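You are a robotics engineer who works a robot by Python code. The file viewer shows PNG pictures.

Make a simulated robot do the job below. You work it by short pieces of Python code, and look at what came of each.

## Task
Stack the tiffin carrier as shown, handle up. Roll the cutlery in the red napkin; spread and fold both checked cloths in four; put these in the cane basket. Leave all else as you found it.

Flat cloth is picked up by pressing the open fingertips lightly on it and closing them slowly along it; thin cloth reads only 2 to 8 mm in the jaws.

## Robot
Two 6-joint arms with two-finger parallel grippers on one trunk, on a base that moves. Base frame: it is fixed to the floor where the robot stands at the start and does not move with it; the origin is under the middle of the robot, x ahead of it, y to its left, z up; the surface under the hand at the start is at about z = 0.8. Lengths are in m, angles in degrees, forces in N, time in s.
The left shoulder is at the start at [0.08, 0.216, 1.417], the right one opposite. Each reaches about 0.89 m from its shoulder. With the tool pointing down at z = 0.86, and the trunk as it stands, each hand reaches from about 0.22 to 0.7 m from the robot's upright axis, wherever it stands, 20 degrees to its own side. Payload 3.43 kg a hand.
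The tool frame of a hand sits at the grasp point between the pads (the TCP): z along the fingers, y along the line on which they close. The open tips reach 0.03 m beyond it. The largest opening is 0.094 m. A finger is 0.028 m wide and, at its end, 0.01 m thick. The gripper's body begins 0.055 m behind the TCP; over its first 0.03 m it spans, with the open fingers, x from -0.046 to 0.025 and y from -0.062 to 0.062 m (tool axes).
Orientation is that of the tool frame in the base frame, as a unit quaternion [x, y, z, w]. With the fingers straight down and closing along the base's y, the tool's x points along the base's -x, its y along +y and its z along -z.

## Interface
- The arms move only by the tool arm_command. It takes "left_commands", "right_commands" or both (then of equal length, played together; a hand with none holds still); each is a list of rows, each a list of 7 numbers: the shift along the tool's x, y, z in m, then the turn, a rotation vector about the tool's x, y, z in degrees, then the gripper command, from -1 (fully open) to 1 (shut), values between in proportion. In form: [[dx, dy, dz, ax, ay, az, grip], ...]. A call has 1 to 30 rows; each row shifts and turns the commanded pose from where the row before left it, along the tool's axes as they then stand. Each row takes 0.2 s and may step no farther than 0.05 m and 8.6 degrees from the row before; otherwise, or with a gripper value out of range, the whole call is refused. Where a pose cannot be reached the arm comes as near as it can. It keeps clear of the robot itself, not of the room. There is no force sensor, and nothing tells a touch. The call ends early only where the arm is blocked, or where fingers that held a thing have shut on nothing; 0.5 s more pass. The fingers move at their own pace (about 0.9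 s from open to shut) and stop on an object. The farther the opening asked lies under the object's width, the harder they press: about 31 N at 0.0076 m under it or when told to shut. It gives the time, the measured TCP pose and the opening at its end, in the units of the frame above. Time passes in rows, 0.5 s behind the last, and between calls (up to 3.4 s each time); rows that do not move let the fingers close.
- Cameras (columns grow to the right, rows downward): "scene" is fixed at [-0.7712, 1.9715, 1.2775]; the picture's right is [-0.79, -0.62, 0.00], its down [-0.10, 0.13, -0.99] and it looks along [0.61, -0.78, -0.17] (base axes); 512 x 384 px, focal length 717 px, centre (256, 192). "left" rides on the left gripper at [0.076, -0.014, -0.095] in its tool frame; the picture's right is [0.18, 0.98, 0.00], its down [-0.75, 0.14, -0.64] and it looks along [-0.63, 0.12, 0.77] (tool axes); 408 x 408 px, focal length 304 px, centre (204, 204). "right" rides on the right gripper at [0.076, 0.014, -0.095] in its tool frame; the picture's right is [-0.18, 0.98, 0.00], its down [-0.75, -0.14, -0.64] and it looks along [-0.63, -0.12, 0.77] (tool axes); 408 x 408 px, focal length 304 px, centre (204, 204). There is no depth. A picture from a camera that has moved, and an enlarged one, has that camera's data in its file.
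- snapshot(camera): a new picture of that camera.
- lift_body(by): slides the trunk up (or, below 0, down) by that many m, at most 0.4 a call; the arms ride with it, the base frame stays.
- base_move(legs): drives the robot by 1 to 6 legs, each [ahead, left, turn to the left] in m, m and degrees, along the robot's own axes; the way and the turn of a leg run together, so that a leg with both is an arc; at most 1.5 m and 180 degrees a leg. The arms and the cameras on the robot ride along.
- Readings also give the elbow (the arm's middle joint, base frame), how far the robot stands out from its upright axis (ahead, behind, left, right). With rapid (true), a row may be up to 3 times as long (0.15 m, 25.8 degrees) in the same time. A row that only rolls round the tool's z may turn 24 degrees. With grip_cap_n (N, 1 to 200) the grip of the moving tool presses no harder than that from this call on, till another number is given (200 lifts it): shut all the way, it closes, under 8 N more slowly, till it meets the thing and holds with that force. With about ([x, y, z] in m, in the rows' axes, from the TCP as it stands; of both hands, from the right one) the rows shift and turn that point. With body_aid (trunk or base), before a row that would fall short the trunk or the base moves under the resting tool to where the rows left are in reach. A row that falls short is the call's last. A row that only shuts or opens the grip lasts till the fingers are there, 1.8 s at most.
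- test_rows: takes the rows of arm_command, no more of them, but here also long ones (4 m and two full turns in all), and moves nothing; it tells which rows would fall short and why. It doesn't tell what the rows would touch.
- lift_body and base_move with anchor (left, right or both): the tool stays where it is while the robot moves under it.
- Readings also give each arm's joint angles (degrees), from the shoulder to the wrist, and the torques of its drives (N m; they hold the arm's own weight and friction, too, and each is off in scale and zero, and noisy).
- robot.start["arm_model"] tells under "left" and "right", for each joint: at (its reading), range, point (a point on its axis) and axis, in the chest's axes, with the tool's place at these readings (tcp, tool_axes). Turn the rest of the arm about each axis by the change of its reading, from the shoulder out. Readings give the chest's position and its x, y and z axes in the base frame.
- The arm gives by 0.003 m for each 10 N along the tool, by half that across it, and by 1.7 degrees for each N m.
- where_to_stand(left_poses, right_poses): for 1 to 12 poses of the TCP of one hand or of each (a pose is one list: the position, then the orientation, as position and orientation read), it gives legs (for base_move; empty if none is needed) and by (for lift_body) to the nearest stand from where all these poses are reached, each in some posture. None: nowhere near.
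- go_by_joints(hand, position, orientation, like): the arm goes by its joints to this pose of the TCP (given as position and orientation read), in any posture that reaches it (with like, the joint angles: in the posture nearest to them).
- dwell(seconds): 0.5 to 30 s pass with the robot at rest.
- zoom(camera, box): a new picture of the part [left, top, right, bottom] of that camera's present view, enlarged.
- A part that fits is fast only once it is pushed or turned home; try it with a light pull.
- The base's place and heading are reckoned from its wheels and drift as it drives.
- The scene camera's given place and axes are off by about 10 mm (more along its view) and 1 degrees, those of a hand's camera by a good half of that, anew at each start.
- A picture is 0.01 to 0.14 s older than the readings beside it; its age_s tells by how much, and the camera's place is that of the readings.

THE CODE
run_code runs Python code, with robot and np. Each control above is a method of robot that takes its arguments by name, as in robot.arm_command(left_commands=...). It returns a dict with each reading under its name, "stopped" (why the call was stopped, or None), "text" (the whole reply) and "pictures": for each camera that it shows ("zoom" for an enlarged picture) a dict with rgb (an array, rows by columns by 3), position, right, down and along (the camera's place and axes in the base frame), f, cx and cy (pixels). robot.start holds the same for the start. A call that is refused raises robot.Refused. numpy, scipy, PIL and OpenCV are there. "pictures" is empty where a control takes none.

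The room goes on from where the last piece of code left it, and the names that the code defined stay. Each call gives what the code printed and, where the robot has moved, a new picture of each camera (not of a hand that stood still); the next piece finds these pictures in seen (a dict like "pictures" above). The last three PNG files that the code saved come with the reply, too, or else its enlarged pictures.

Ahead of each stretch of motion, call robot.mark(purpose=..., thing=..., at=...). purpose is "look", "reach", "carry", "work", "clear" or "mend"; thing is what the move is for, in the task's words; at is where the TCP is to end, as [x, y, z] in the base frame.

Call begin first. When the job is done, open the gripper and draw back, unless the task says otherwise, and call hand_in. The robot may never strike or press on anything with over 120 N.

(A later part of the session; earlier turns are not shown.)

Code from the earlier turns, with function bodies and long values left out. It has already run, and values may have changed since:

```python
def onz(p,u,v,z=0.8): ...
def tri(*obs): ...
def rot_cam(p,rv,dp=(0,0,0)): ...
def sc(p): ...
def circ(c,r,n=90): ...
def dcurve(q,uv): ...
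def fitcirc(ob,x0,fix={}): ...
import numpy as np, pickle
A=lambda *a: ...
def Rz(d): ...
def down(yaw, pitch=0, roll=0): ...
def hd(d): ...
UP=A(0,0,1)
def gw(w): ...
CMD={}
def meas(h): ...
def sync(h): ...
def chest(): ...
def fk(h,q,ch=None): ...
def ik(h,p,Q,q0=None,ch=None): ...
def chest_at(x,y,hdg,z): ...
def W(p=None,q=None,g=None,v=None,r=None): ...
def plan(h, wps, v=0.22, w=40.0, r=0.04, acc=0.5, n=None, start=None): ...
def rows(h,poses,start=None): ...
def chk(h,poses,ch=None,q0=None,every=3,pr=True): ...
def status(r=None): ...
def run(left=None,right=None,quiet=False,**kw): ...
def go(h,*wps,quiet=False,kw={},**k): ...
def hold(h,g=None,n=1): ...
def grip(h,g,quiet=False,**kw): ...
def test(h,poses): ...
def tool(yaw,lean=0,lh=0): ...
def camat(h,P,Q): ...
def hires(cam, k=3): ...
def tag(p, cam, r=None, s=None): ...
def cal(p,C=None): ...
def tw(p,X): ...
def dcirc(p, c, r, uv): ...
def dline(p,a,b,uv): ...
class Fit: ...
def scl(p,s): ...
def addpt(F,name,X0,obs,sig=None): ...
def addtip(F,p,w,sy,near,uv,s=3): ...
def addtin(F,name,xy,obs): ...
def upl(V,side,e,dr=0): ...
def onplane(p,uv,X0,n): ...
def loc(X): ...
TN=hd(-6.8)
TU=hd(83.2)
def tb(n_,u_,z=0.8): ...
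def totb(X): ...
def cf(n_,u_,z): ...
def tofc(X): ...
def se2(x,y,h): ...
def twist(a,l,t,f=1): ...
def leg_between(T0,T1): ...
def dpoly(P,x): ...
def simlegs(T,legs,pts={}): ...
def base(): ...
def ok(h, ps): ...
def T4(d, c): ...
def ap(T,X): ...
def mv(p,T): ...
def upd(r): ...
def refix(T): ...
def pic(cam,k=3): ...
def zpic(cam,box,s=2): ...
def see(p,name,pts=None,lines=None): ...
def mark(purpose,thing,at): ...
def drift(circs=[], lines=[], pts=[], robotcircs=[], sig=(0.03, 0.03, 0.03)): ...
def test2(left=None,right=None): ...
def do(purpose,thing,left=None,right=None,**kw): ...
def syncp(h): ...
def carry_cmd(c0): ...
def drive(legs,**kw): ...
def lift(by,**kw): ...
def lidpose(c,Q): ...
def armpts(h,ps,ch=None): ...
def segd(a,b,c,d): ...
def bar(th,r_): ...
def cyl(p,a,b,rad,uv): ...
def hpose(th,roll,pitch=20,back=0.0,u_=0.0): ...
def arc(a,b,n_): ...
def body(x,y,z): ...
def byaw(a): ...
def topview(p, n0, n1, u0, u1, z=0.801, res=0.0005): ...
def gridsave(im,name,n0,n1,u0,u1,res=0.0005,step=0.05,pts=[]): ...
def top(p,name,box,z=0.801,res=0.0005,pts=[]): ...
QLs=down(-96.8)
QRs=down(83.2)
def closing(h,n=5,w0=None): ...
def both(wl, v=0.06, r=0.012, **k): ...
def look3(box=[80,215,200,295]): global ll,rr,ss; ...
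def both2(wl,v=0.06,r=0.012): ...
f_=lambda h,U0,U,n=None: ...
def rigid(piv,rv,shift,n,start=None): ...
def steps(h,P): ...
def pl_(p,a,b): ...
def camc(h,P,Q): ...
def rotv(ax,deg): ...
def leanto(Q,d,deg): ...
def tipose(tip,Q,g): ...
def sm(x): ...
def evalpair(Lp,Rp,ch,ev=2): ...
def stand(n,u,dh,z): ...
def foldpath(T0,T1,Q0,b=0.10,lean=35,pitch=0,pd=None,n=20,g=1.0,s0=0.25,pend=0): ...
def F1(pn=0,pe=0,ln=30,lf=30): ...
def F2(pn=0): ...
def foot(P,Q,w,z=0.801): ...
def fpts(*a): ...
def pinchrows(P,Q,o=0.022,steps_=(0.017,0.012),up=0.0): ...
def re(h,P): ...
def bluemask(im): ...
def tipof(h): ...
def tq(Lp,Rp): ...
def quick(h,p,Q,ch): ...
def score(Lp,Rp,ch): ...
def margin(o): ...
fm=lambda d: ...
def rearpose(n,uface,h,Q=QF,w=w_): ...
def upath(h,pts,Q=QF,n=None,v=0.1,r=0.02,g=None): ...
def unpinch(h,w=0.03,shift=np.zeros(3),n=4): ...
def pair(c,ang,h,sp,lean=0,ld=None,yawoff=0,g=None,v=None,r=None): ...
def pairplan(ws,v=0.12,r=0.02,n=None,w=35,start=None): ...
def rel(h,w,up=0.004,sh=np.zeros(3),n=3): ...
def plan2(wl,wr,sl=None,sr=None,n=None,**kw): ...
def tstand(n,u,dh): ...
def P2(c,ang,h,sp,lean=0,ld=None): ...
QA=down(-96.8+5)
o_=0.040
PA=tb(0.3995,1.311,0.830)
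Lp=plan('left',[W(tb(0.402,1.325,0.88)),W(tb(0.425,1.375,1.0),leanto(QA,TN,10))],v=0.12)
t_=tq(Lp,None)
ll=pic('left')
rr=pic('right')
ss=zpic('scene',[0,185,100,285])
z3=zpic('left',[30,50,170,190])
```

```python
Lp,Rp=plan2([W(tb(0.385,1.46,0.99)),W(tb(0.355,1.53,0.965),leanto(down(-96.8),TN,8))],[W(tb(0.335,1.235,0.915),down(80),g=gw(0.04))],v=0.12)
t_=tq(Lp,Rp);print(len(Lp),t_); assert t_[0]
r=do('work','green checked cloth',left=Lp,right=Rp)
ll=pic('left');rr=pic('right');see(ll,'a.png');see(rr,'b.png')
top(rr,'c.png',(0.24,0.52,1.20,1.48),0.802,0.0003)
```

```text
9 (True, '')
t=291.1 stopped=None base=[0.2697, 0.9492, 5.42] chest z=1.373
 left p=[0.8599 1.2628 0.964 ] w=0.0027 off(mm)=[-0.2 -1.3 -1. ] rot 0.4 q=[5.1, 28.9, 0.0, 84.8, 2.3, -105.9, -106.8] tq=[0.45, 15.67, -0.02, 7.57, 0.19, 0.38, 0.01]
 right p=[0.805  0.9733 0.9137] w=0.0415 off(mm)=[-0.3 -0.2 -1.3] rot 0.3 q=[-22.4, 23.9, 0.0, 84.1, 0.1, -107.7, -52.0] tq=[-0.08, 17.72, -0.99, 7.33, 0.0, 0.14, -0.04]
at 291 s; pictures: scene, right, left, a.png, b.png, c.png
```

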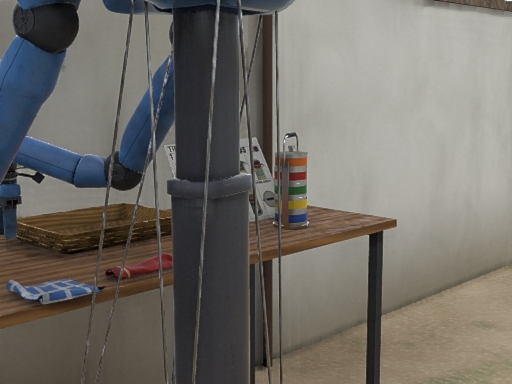

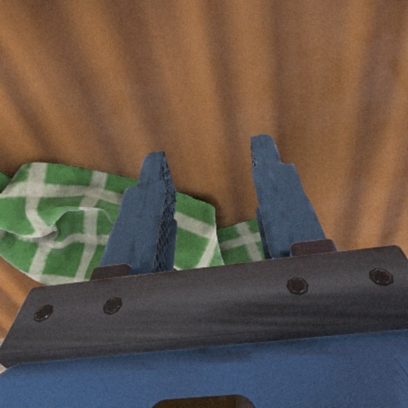

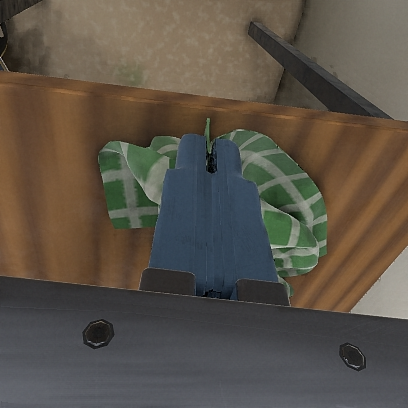

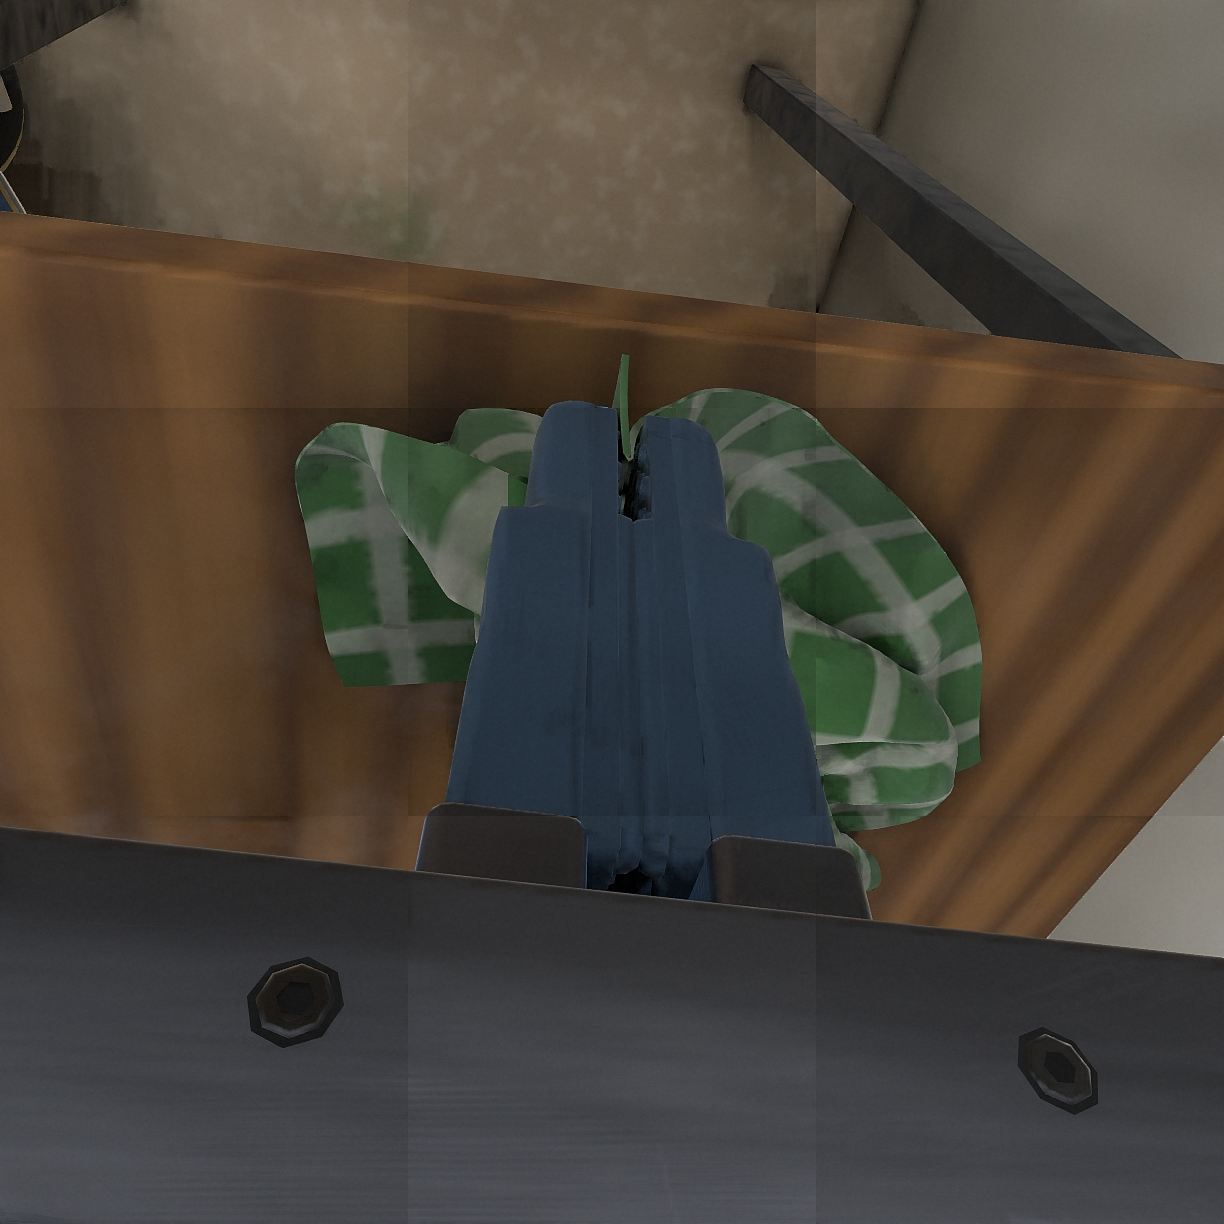

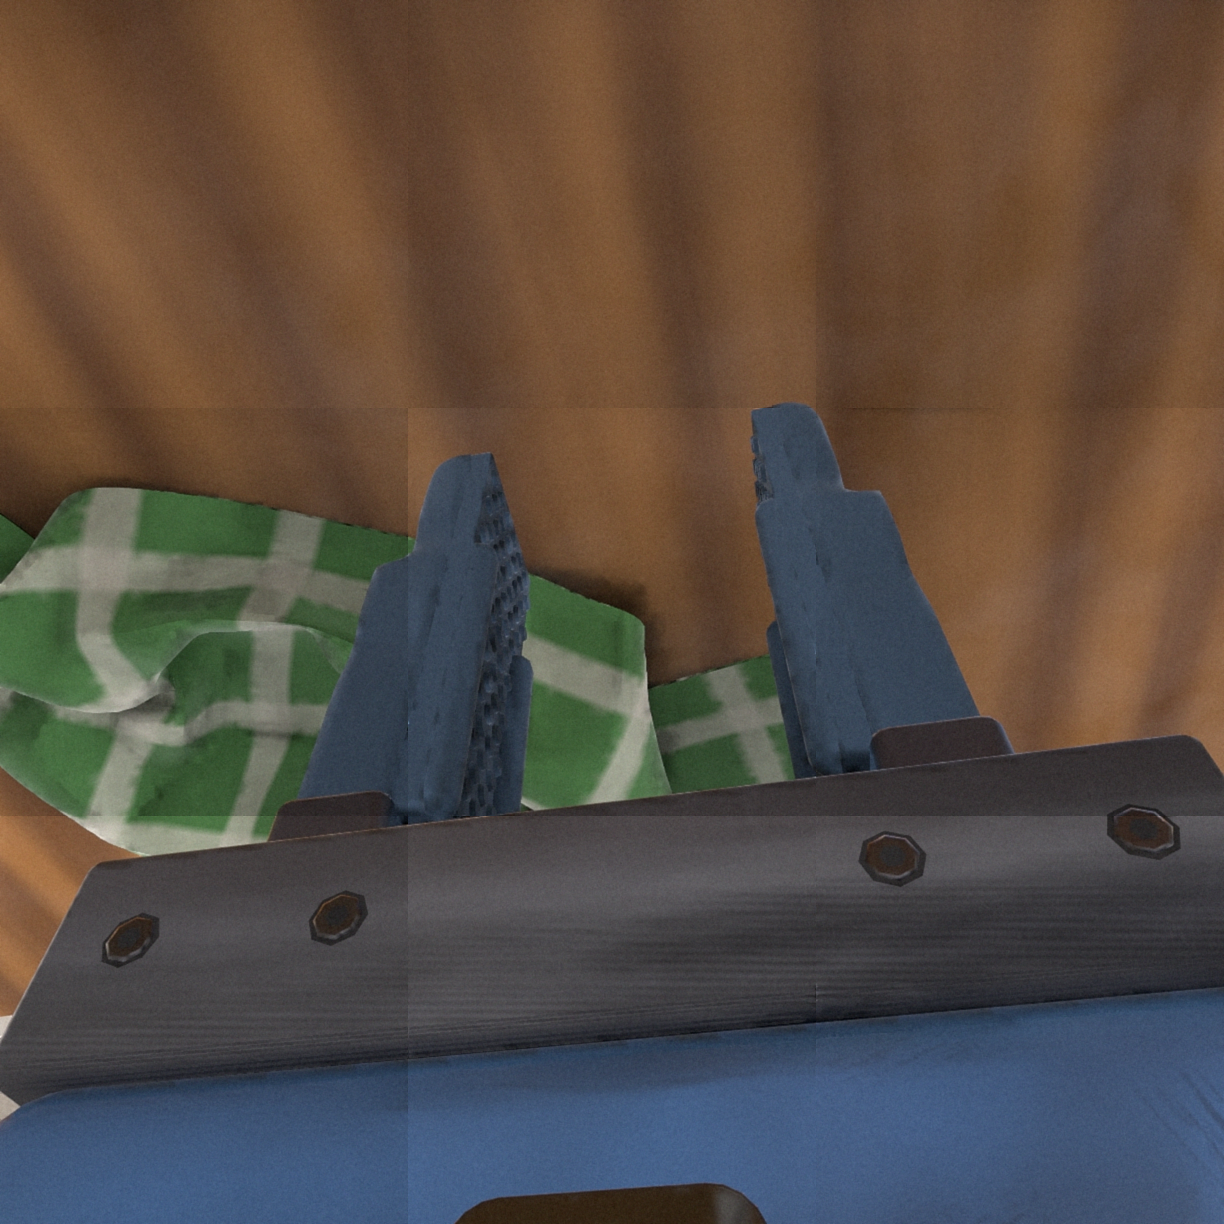

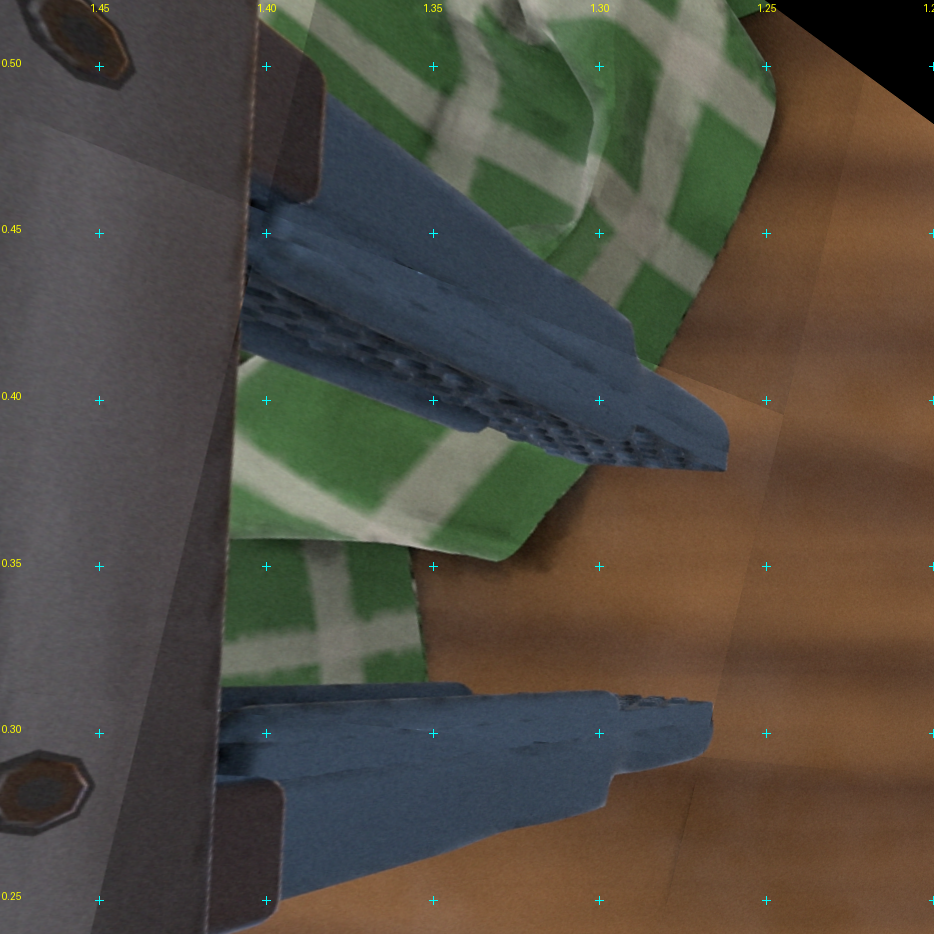

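```python
B0=onz(cal(ll),345,686,0.8015);B1=onz(cal(ll),326,630,0.8015);B2=onz(cal(ll),465,681,0.8015);B3=onz(cal(ll),310,540,0.8015)
print([totb(x).round(4) for x in (B0,B1,B3,B2)],[totb(onz(cal(rr),u,v,0.8015)).round(4) for u,v in [(768,657),(650,688)]])
ex=(B3-B0);ex/=np.linalg.norm(ex); ang=np.degrees(np.arctan2(ex[1],ex[0])); print('hem heading',ang)
QB=down(ang); ey=np.cross(ex,UP)
o_=0.037; PB=B0+ex*0.0155+ey*(0.004+o_/2); PB[2]=0.830; print(totb(PB),ey@TN)
top(rr,'a.png',(0.26,0.42,1.28,1.44),0.802,0.0002,pts=fpts(PB,QB,o_))
top(ll,'b.png',(0.26,0.42,1.30,1.46),0.802,0.0002,pts=fpts(PB,QB,o_))
```

```text
[array([0.3084, 1.3541, 0.8015]), array([0.3022, 1.3812, 0.8015]), array([0.2979, 1.4194, 0.8015]), array([0.3518, 1.3586, 0.8015])] [array([0.3161, 1.3533, 0.8015]), array([0.3555, 1.3578, 0.8015])]
hem heading 92.34094009765845
[0.3282 1.373  0.83  ] 0.9873005445039026
at 291 s; pictures: a.png, b.png
```

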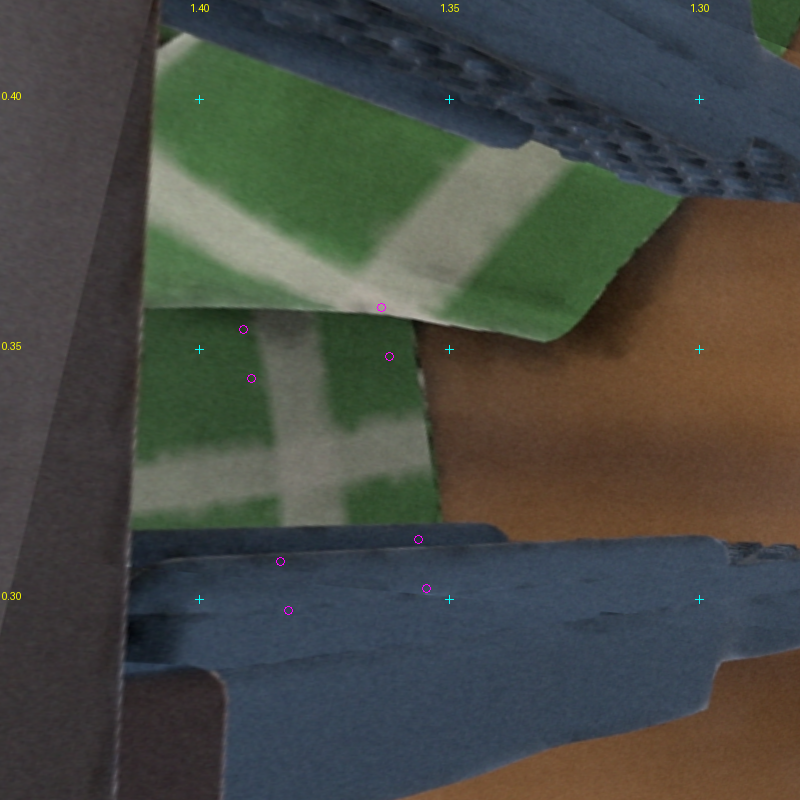

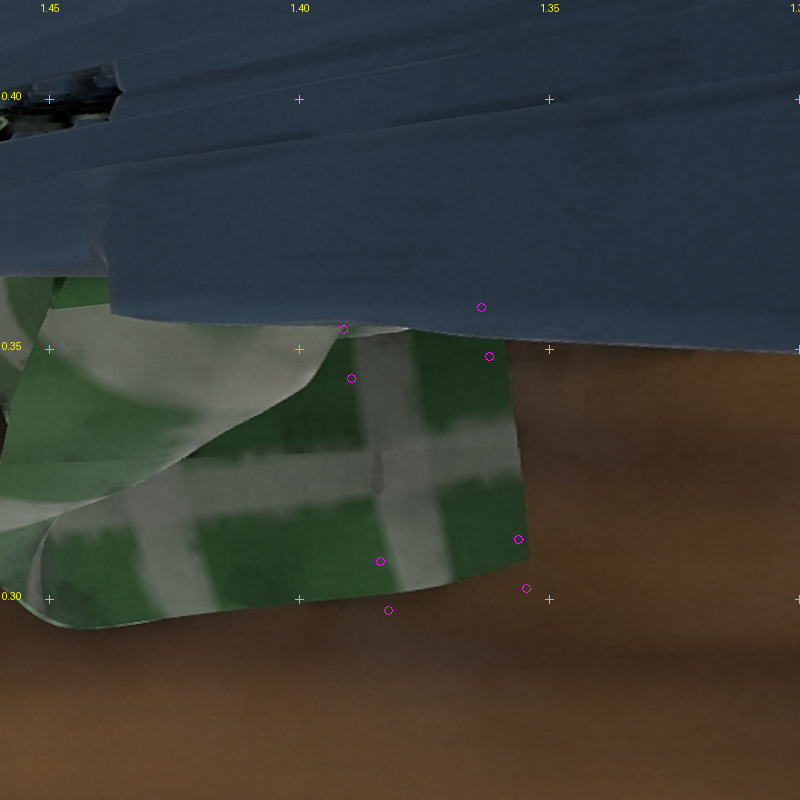

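```python
PB=PB-ex*0.003
Rp=plan('right',[W(PB-ey*0.012-ex*0.02+UP*0.05,QB,g=gw(o_)),W(PB-ey*0.008+UP*0.008),W(PB+UP*0.0045,v=0.04),W(PB,v=0.02)],v=0.12,r=0.008)
t_=tq(None,Rp);print(len(Rp),t_,evalpair([CMD['left']]*len(Rp),Rp,chest())); assert t_[0]
r=do('reach','green checked cloth',right=Rp)
r=do('reach','green checked cloth',right=hold('right',1.0,2),grip_cap_n=7)
ll=pic('left');rr=pic('right');see(ll,'a.png');see(rr,'b.png')
```

```text
10 (True, '') ({'left': (0.0, 0), 'right': (0.0, 4)}, 'arm gap 0.161 hand gap 0.161', 'q6min', [-106, -107], 'q4max', [85, 82], 'q4min', [85, 36])
t=293.8 stopped=None base=[0.2696, 0.9492, 5.42] chest z=1.373
 left p=[0.8592 1.2628 0.9644] w=0.0027 off(mm)=[-0.9 -1.3 -0.6] rot 0.4 q=[5.1, 28.9, 0.0, 84.8, 2.3, -105.8, -106.8] tq=[0.13, 16.12, -0.17, 7.23, 0.14, 0.3, 0.0]
 right p=[0.8146 1.1086 0.8314] w=0.0357 off(mm)=[-0.4  0.3  1.4] rot 0.5 q=[-33.8, 42.5, 0.0, 37.0, 0.2, -79.1, -53.4] tq=[-0.18, 18.24, -0.8, 5.22, -0.04, 0.16, 0.0]
t=297.3 stopped=None base=[0.2696, 0.9492, 5.42] chest z=1.373
 left p=[0.8593 1.2629 0.9644] w=0.0027 off(mm)=[-0.8 -1.2 -0.6] rot 0.4 q=[5.1, 28.9, 0.0, 84.8, 2.3, -105.9, -106.8] tq=[0.04, 16.18, -0.17, 7.26, 0.1, 0.31, 0.05]
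 right p=[0.8159 1.1095 0.8317] w=0.0024 off(mm)=[0.9 1.2 1.7] rot 0.5 q=[-33.8, 42.8, 0.0, 36.4, 0.1, -78.9, -53.2] tq=[-0.13, 17.25, -1.46, 4.87, -0.07, -0.05, -0.05]
at 297 s; pictures: scene, right, a.png, b.png
```

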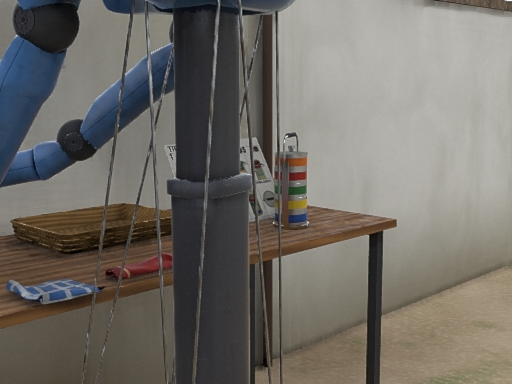

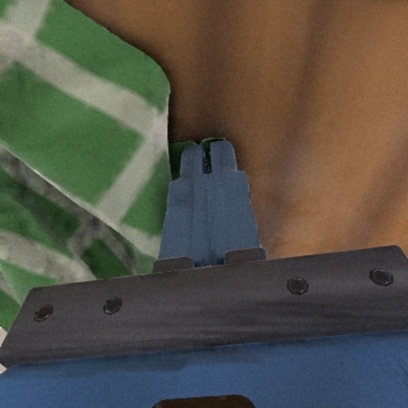

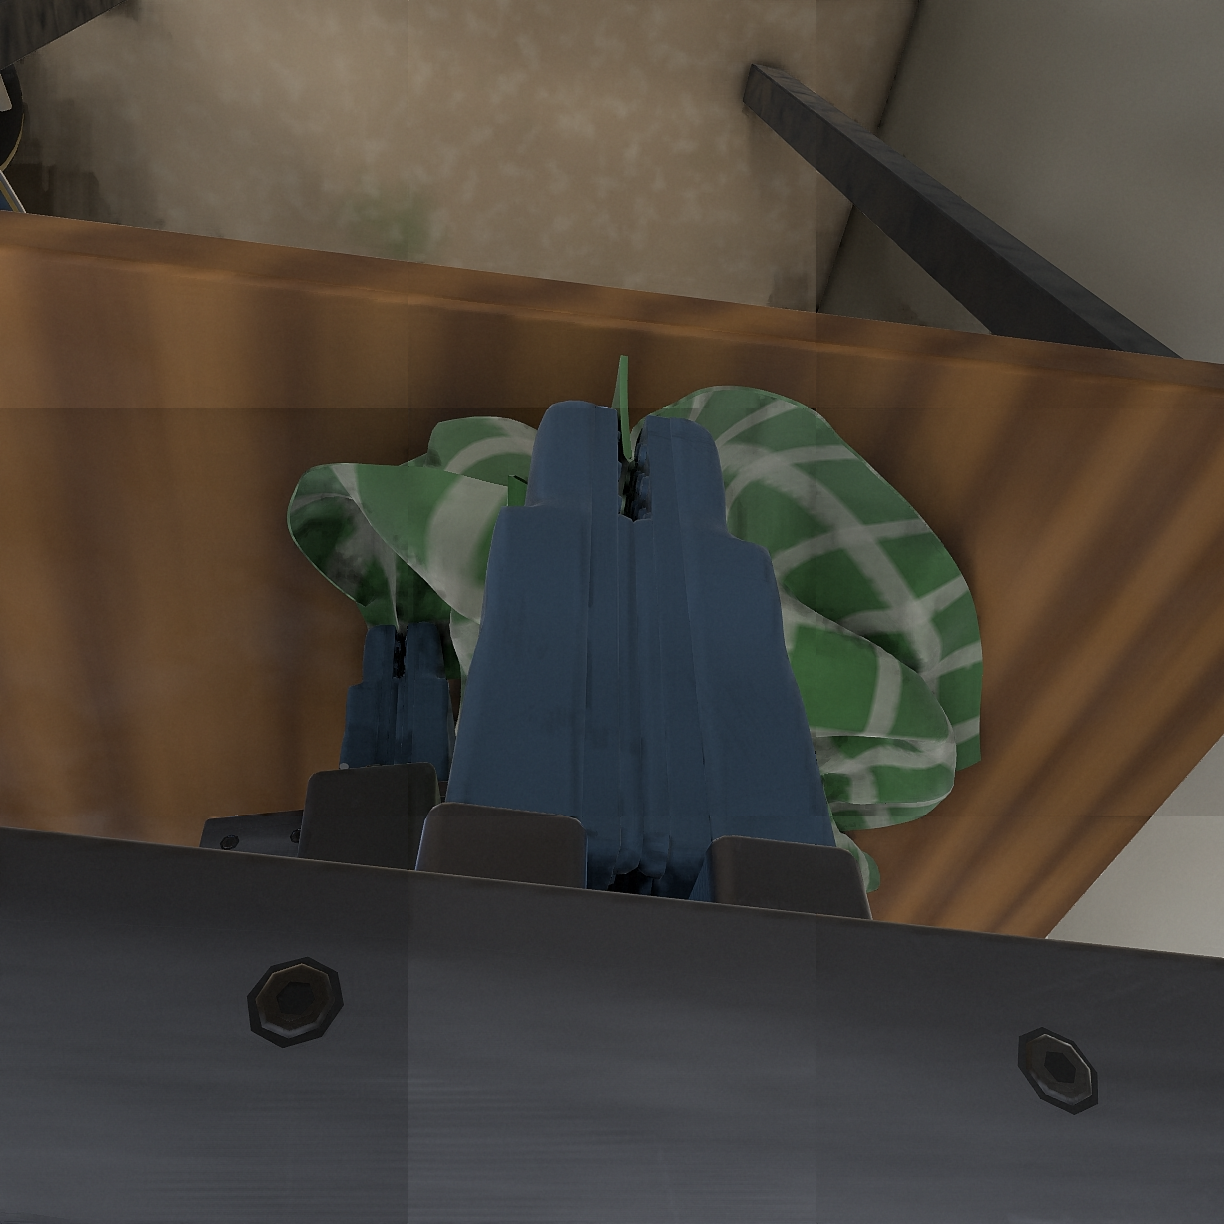

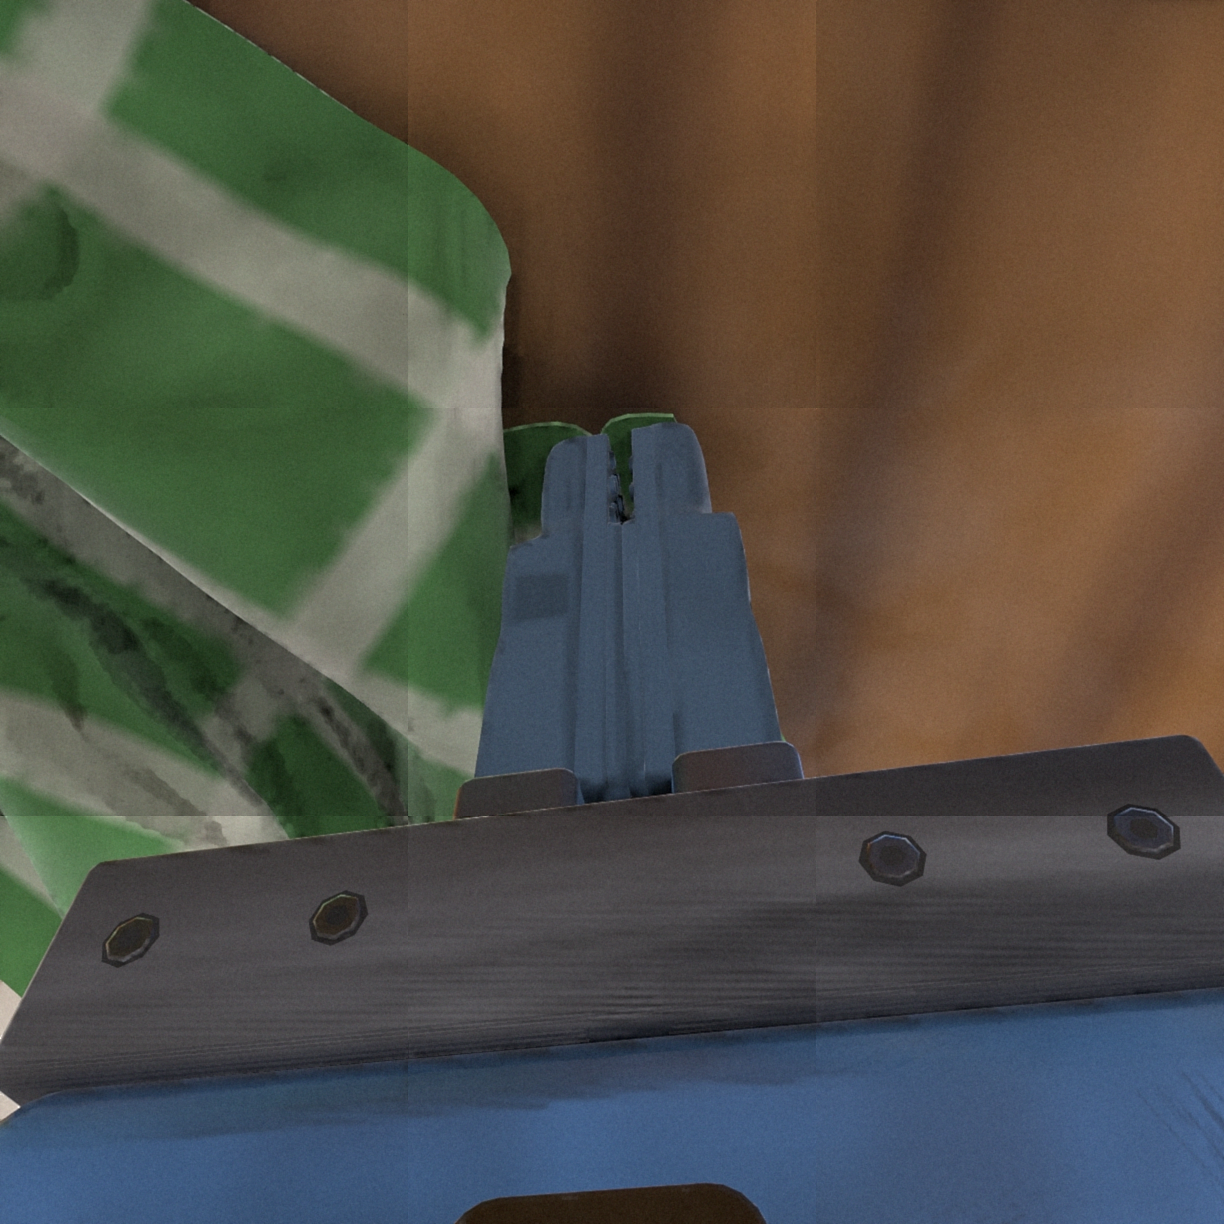

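```python
a,b=pair((0.45,1.285),0,0.305,0.266,lean=45)
Lp,Rp=plan2([W(tb(0.385,1.49,1.03),leanto(QLs,TN,22)),a],[W(tb(0.325,1.345,0.88),leanto(down(88),TN,4)),W(tb(0.37,1.245,1.0),leanto(QRs,TN,22)),b],v=0.14,r=0.03)
d=[np.linalg.norm((x[0]+x[1].apply([0,0,0.03]))-(y[0]+y[1].apply([0,0,0.03]))) for x,y in zip(Lp,Rp)]
t_=tq(Lp,Rp);print(len(Lp),t_,evalpair(Lp,Rp,chest()),np.round(d,3)); assert t_[0] and max(d)<0.272
r=do('work','green checked cloth',left=Lp,right=Rp,grip_cap_n=20)
r=robot.dwell(seconds=0.5)
look3([0,100,190,300])
```

```text
15 (True, '') ({'left': (0.0, 14), 'right': (0.0, 6)}, 'arm gap 0.165 hand gap 0.165', 'q6min', [-106, -104], 'q4max', [108, 117], 'q4min', [85, 44]) [0.21  0.208 0.209 0.213 0.217 0.222 0.227 0.231 0.236 0.239 0.244 0.249
 0.254 0.262 0.266]
t=301.2 stopped=None base=[0.2696, 0.9492, 5.42] chest z=1.373
 left p=[0.9202 1.1429 1.1261] w=0.0027 off(mm)=[ 0.1 -1.2 -0.1] rot 0.2 q=[-6.9, 27.9, 0.0, 107.9, 3.8, -91.1, -93.6] tq=[0.45, 15.76, -0.33, 6.63, 0.06, 1.01, 0.04]
 right p=[0.8884 0.8798 1.1252] w=0.0020 off(mm)=[-0.2 -0.2 -1. ] rot 0.1 q=[-16.8, 22.5, 0.0, 117.1, -20.3, -97.8, -71.5] tq=[-0.06, 15.88, -0.78, 6.3, -0.41, 1.05, -0.12]
at 302 s; pictures: scene, right, left, a.png, b.png, c.png
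```

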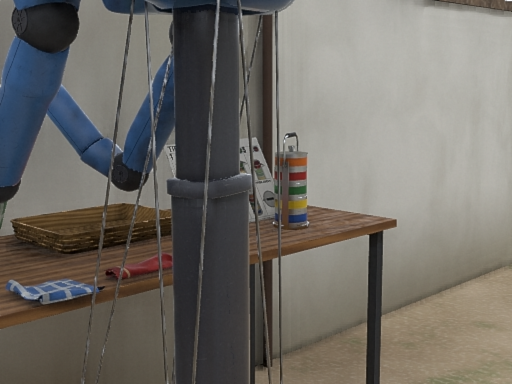

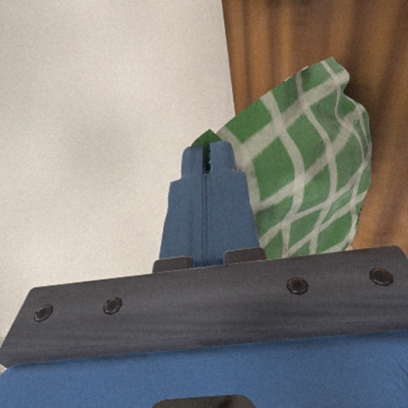

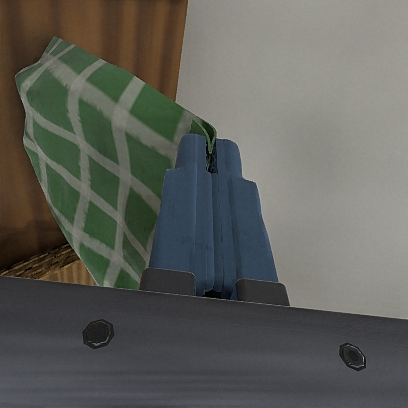

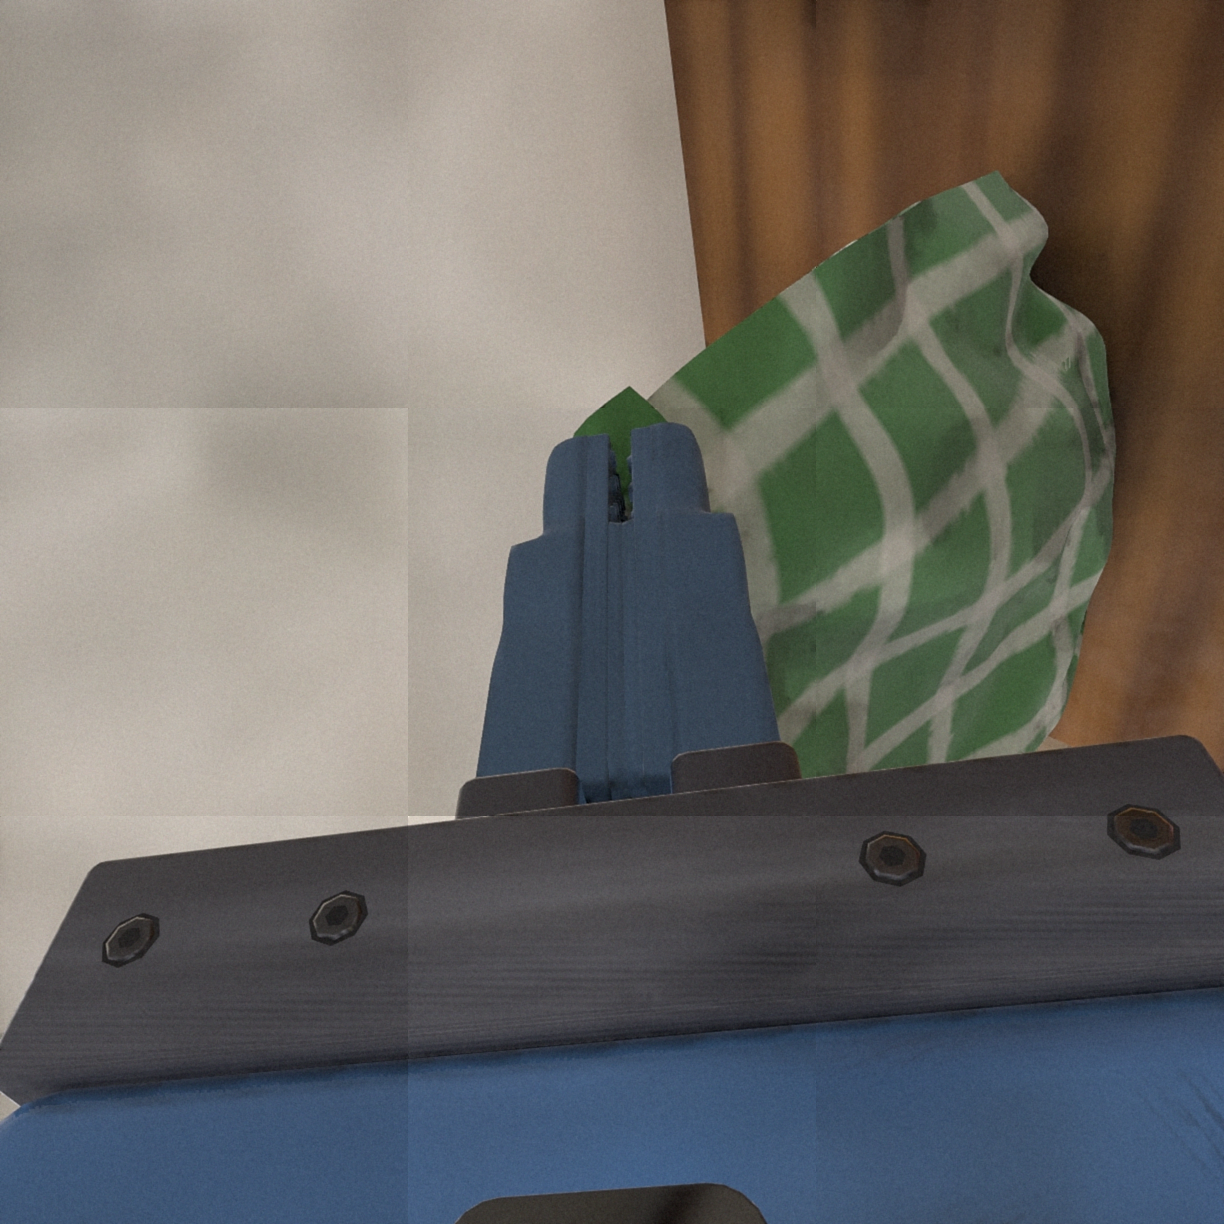

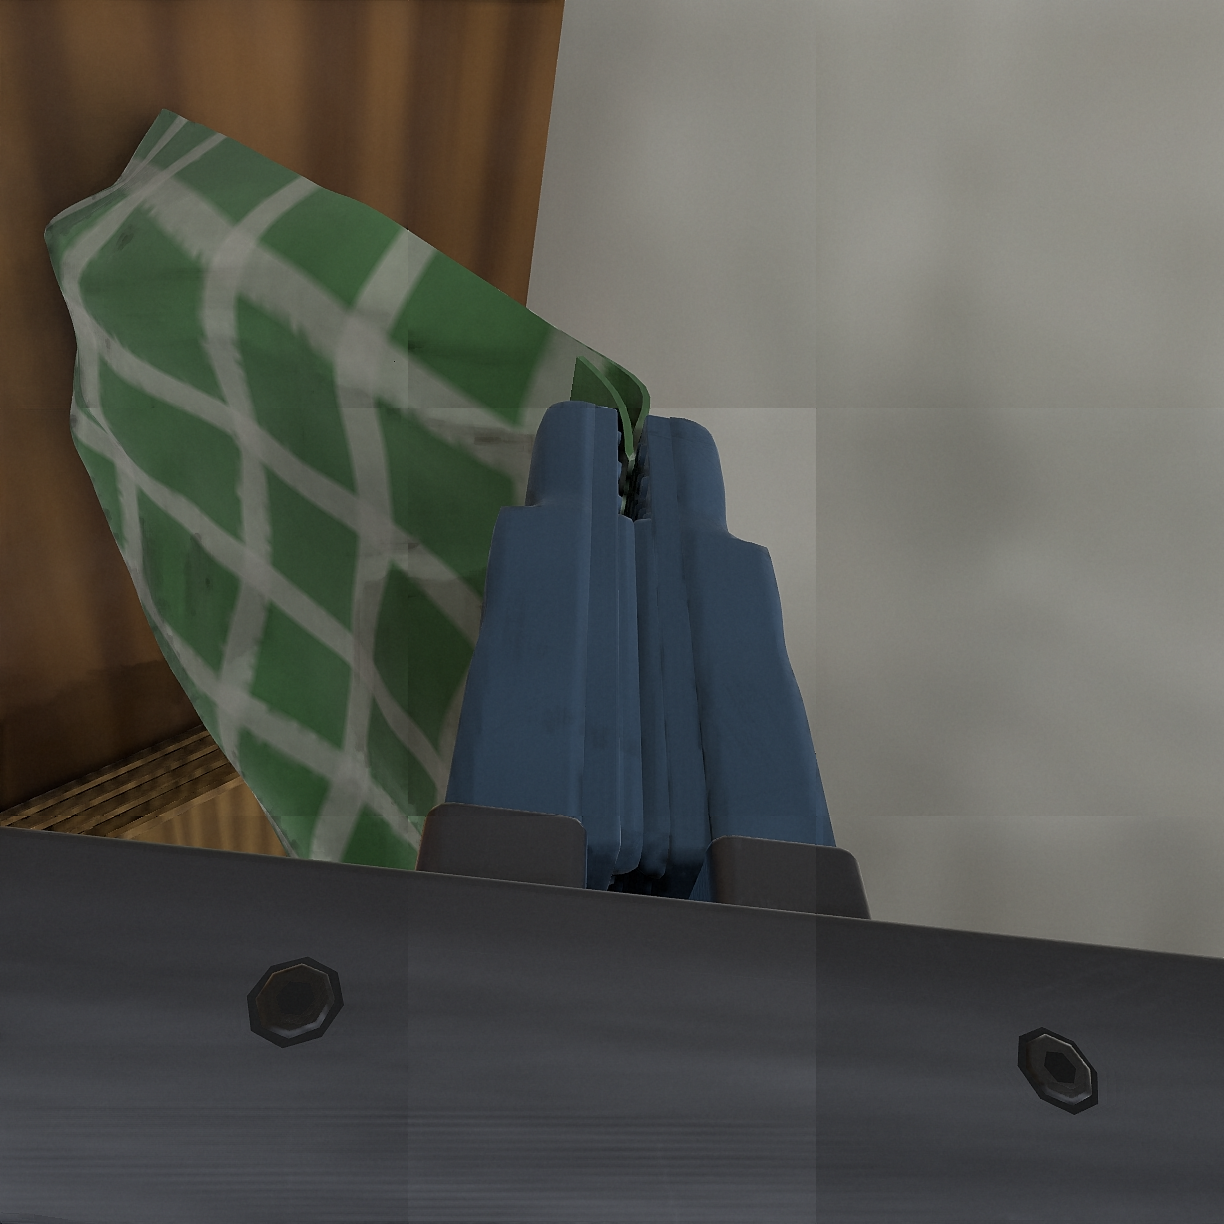

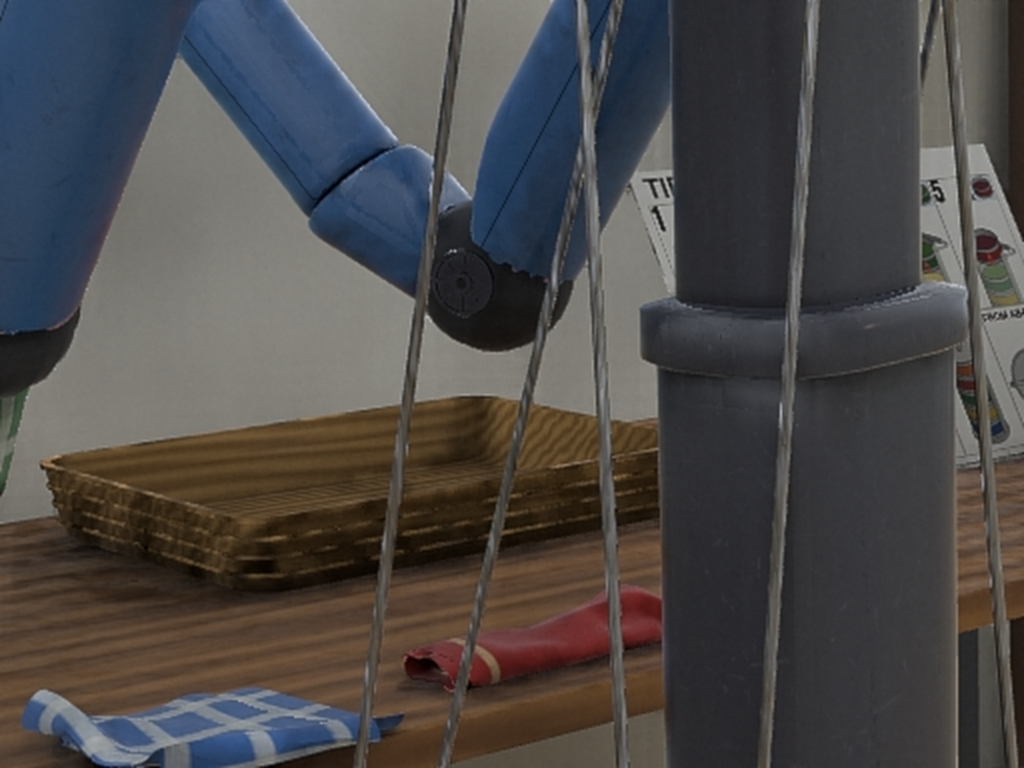

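```python
S_=0.273
ws=[pair((0.505,1.29),0,0.295,S_,lean=47),pair((0.49,1.29),0,0.255,S_,lean=43),pair((0.41,1.29),0,0.17,S_,lean=30),pair((0.32,1.29),0,0.085,S_,lean=16),pair((0.25,1.29),0,0.025,S_,lean=4),pair((0.215,1.29),0,0.005,S_,lean=0),pair((0.213,1.29),0,0.0002,S_,lean=0,v=0.03)]
Lp,Rp=pairplan(ws,v=0.12,r=0.02)
t_=tq(Lp,Rp);print(len(Lp),t_,evalpair(Lp,Rp,chest())); assert t_[0]
r=do('work','green checked cloth',left=Lp,right=Rp)
look3([0,215,130,315])
```

```text
21 (True, '') ({'left': (0.0, 16), 'right': (0.0, 6)}, 'arm gap 0.267 hand gap 0.268', 'q6min', [-101, -102], 'q4max', [105, 115], 'q4min', [95, 102])
t=306.3 stopped=None base=[0.2697, 0.9492, 5.42] chest z=1.373
 left p=[0.7076 1.1764 0.8324] w=0.0027 off(mm)=[ 0.7 -1.7  2.2] rot 0.7 q=[-4.5, 3.8, 0.0, 96.9, 0.5, -100.3, -97.8] tq=[2.25, 6.64, 0.02, 5.44, -0.97, 0.08, 0.02]
 right p=[0.6758 0.9071 0.8329] w=0.0020 off(mm)=[1.3 0.1 2.7] rot 0.7 q=[-22.6, -1.2, 0.0, 102.8, 0.0, -101.0, -55.2] tq=[0.58, 3.91, -0.85, 5.1, -0.37, -0.61, 0.01]
at 306 s; pictures: scene, right, left, a.png, b.png, c.png
```

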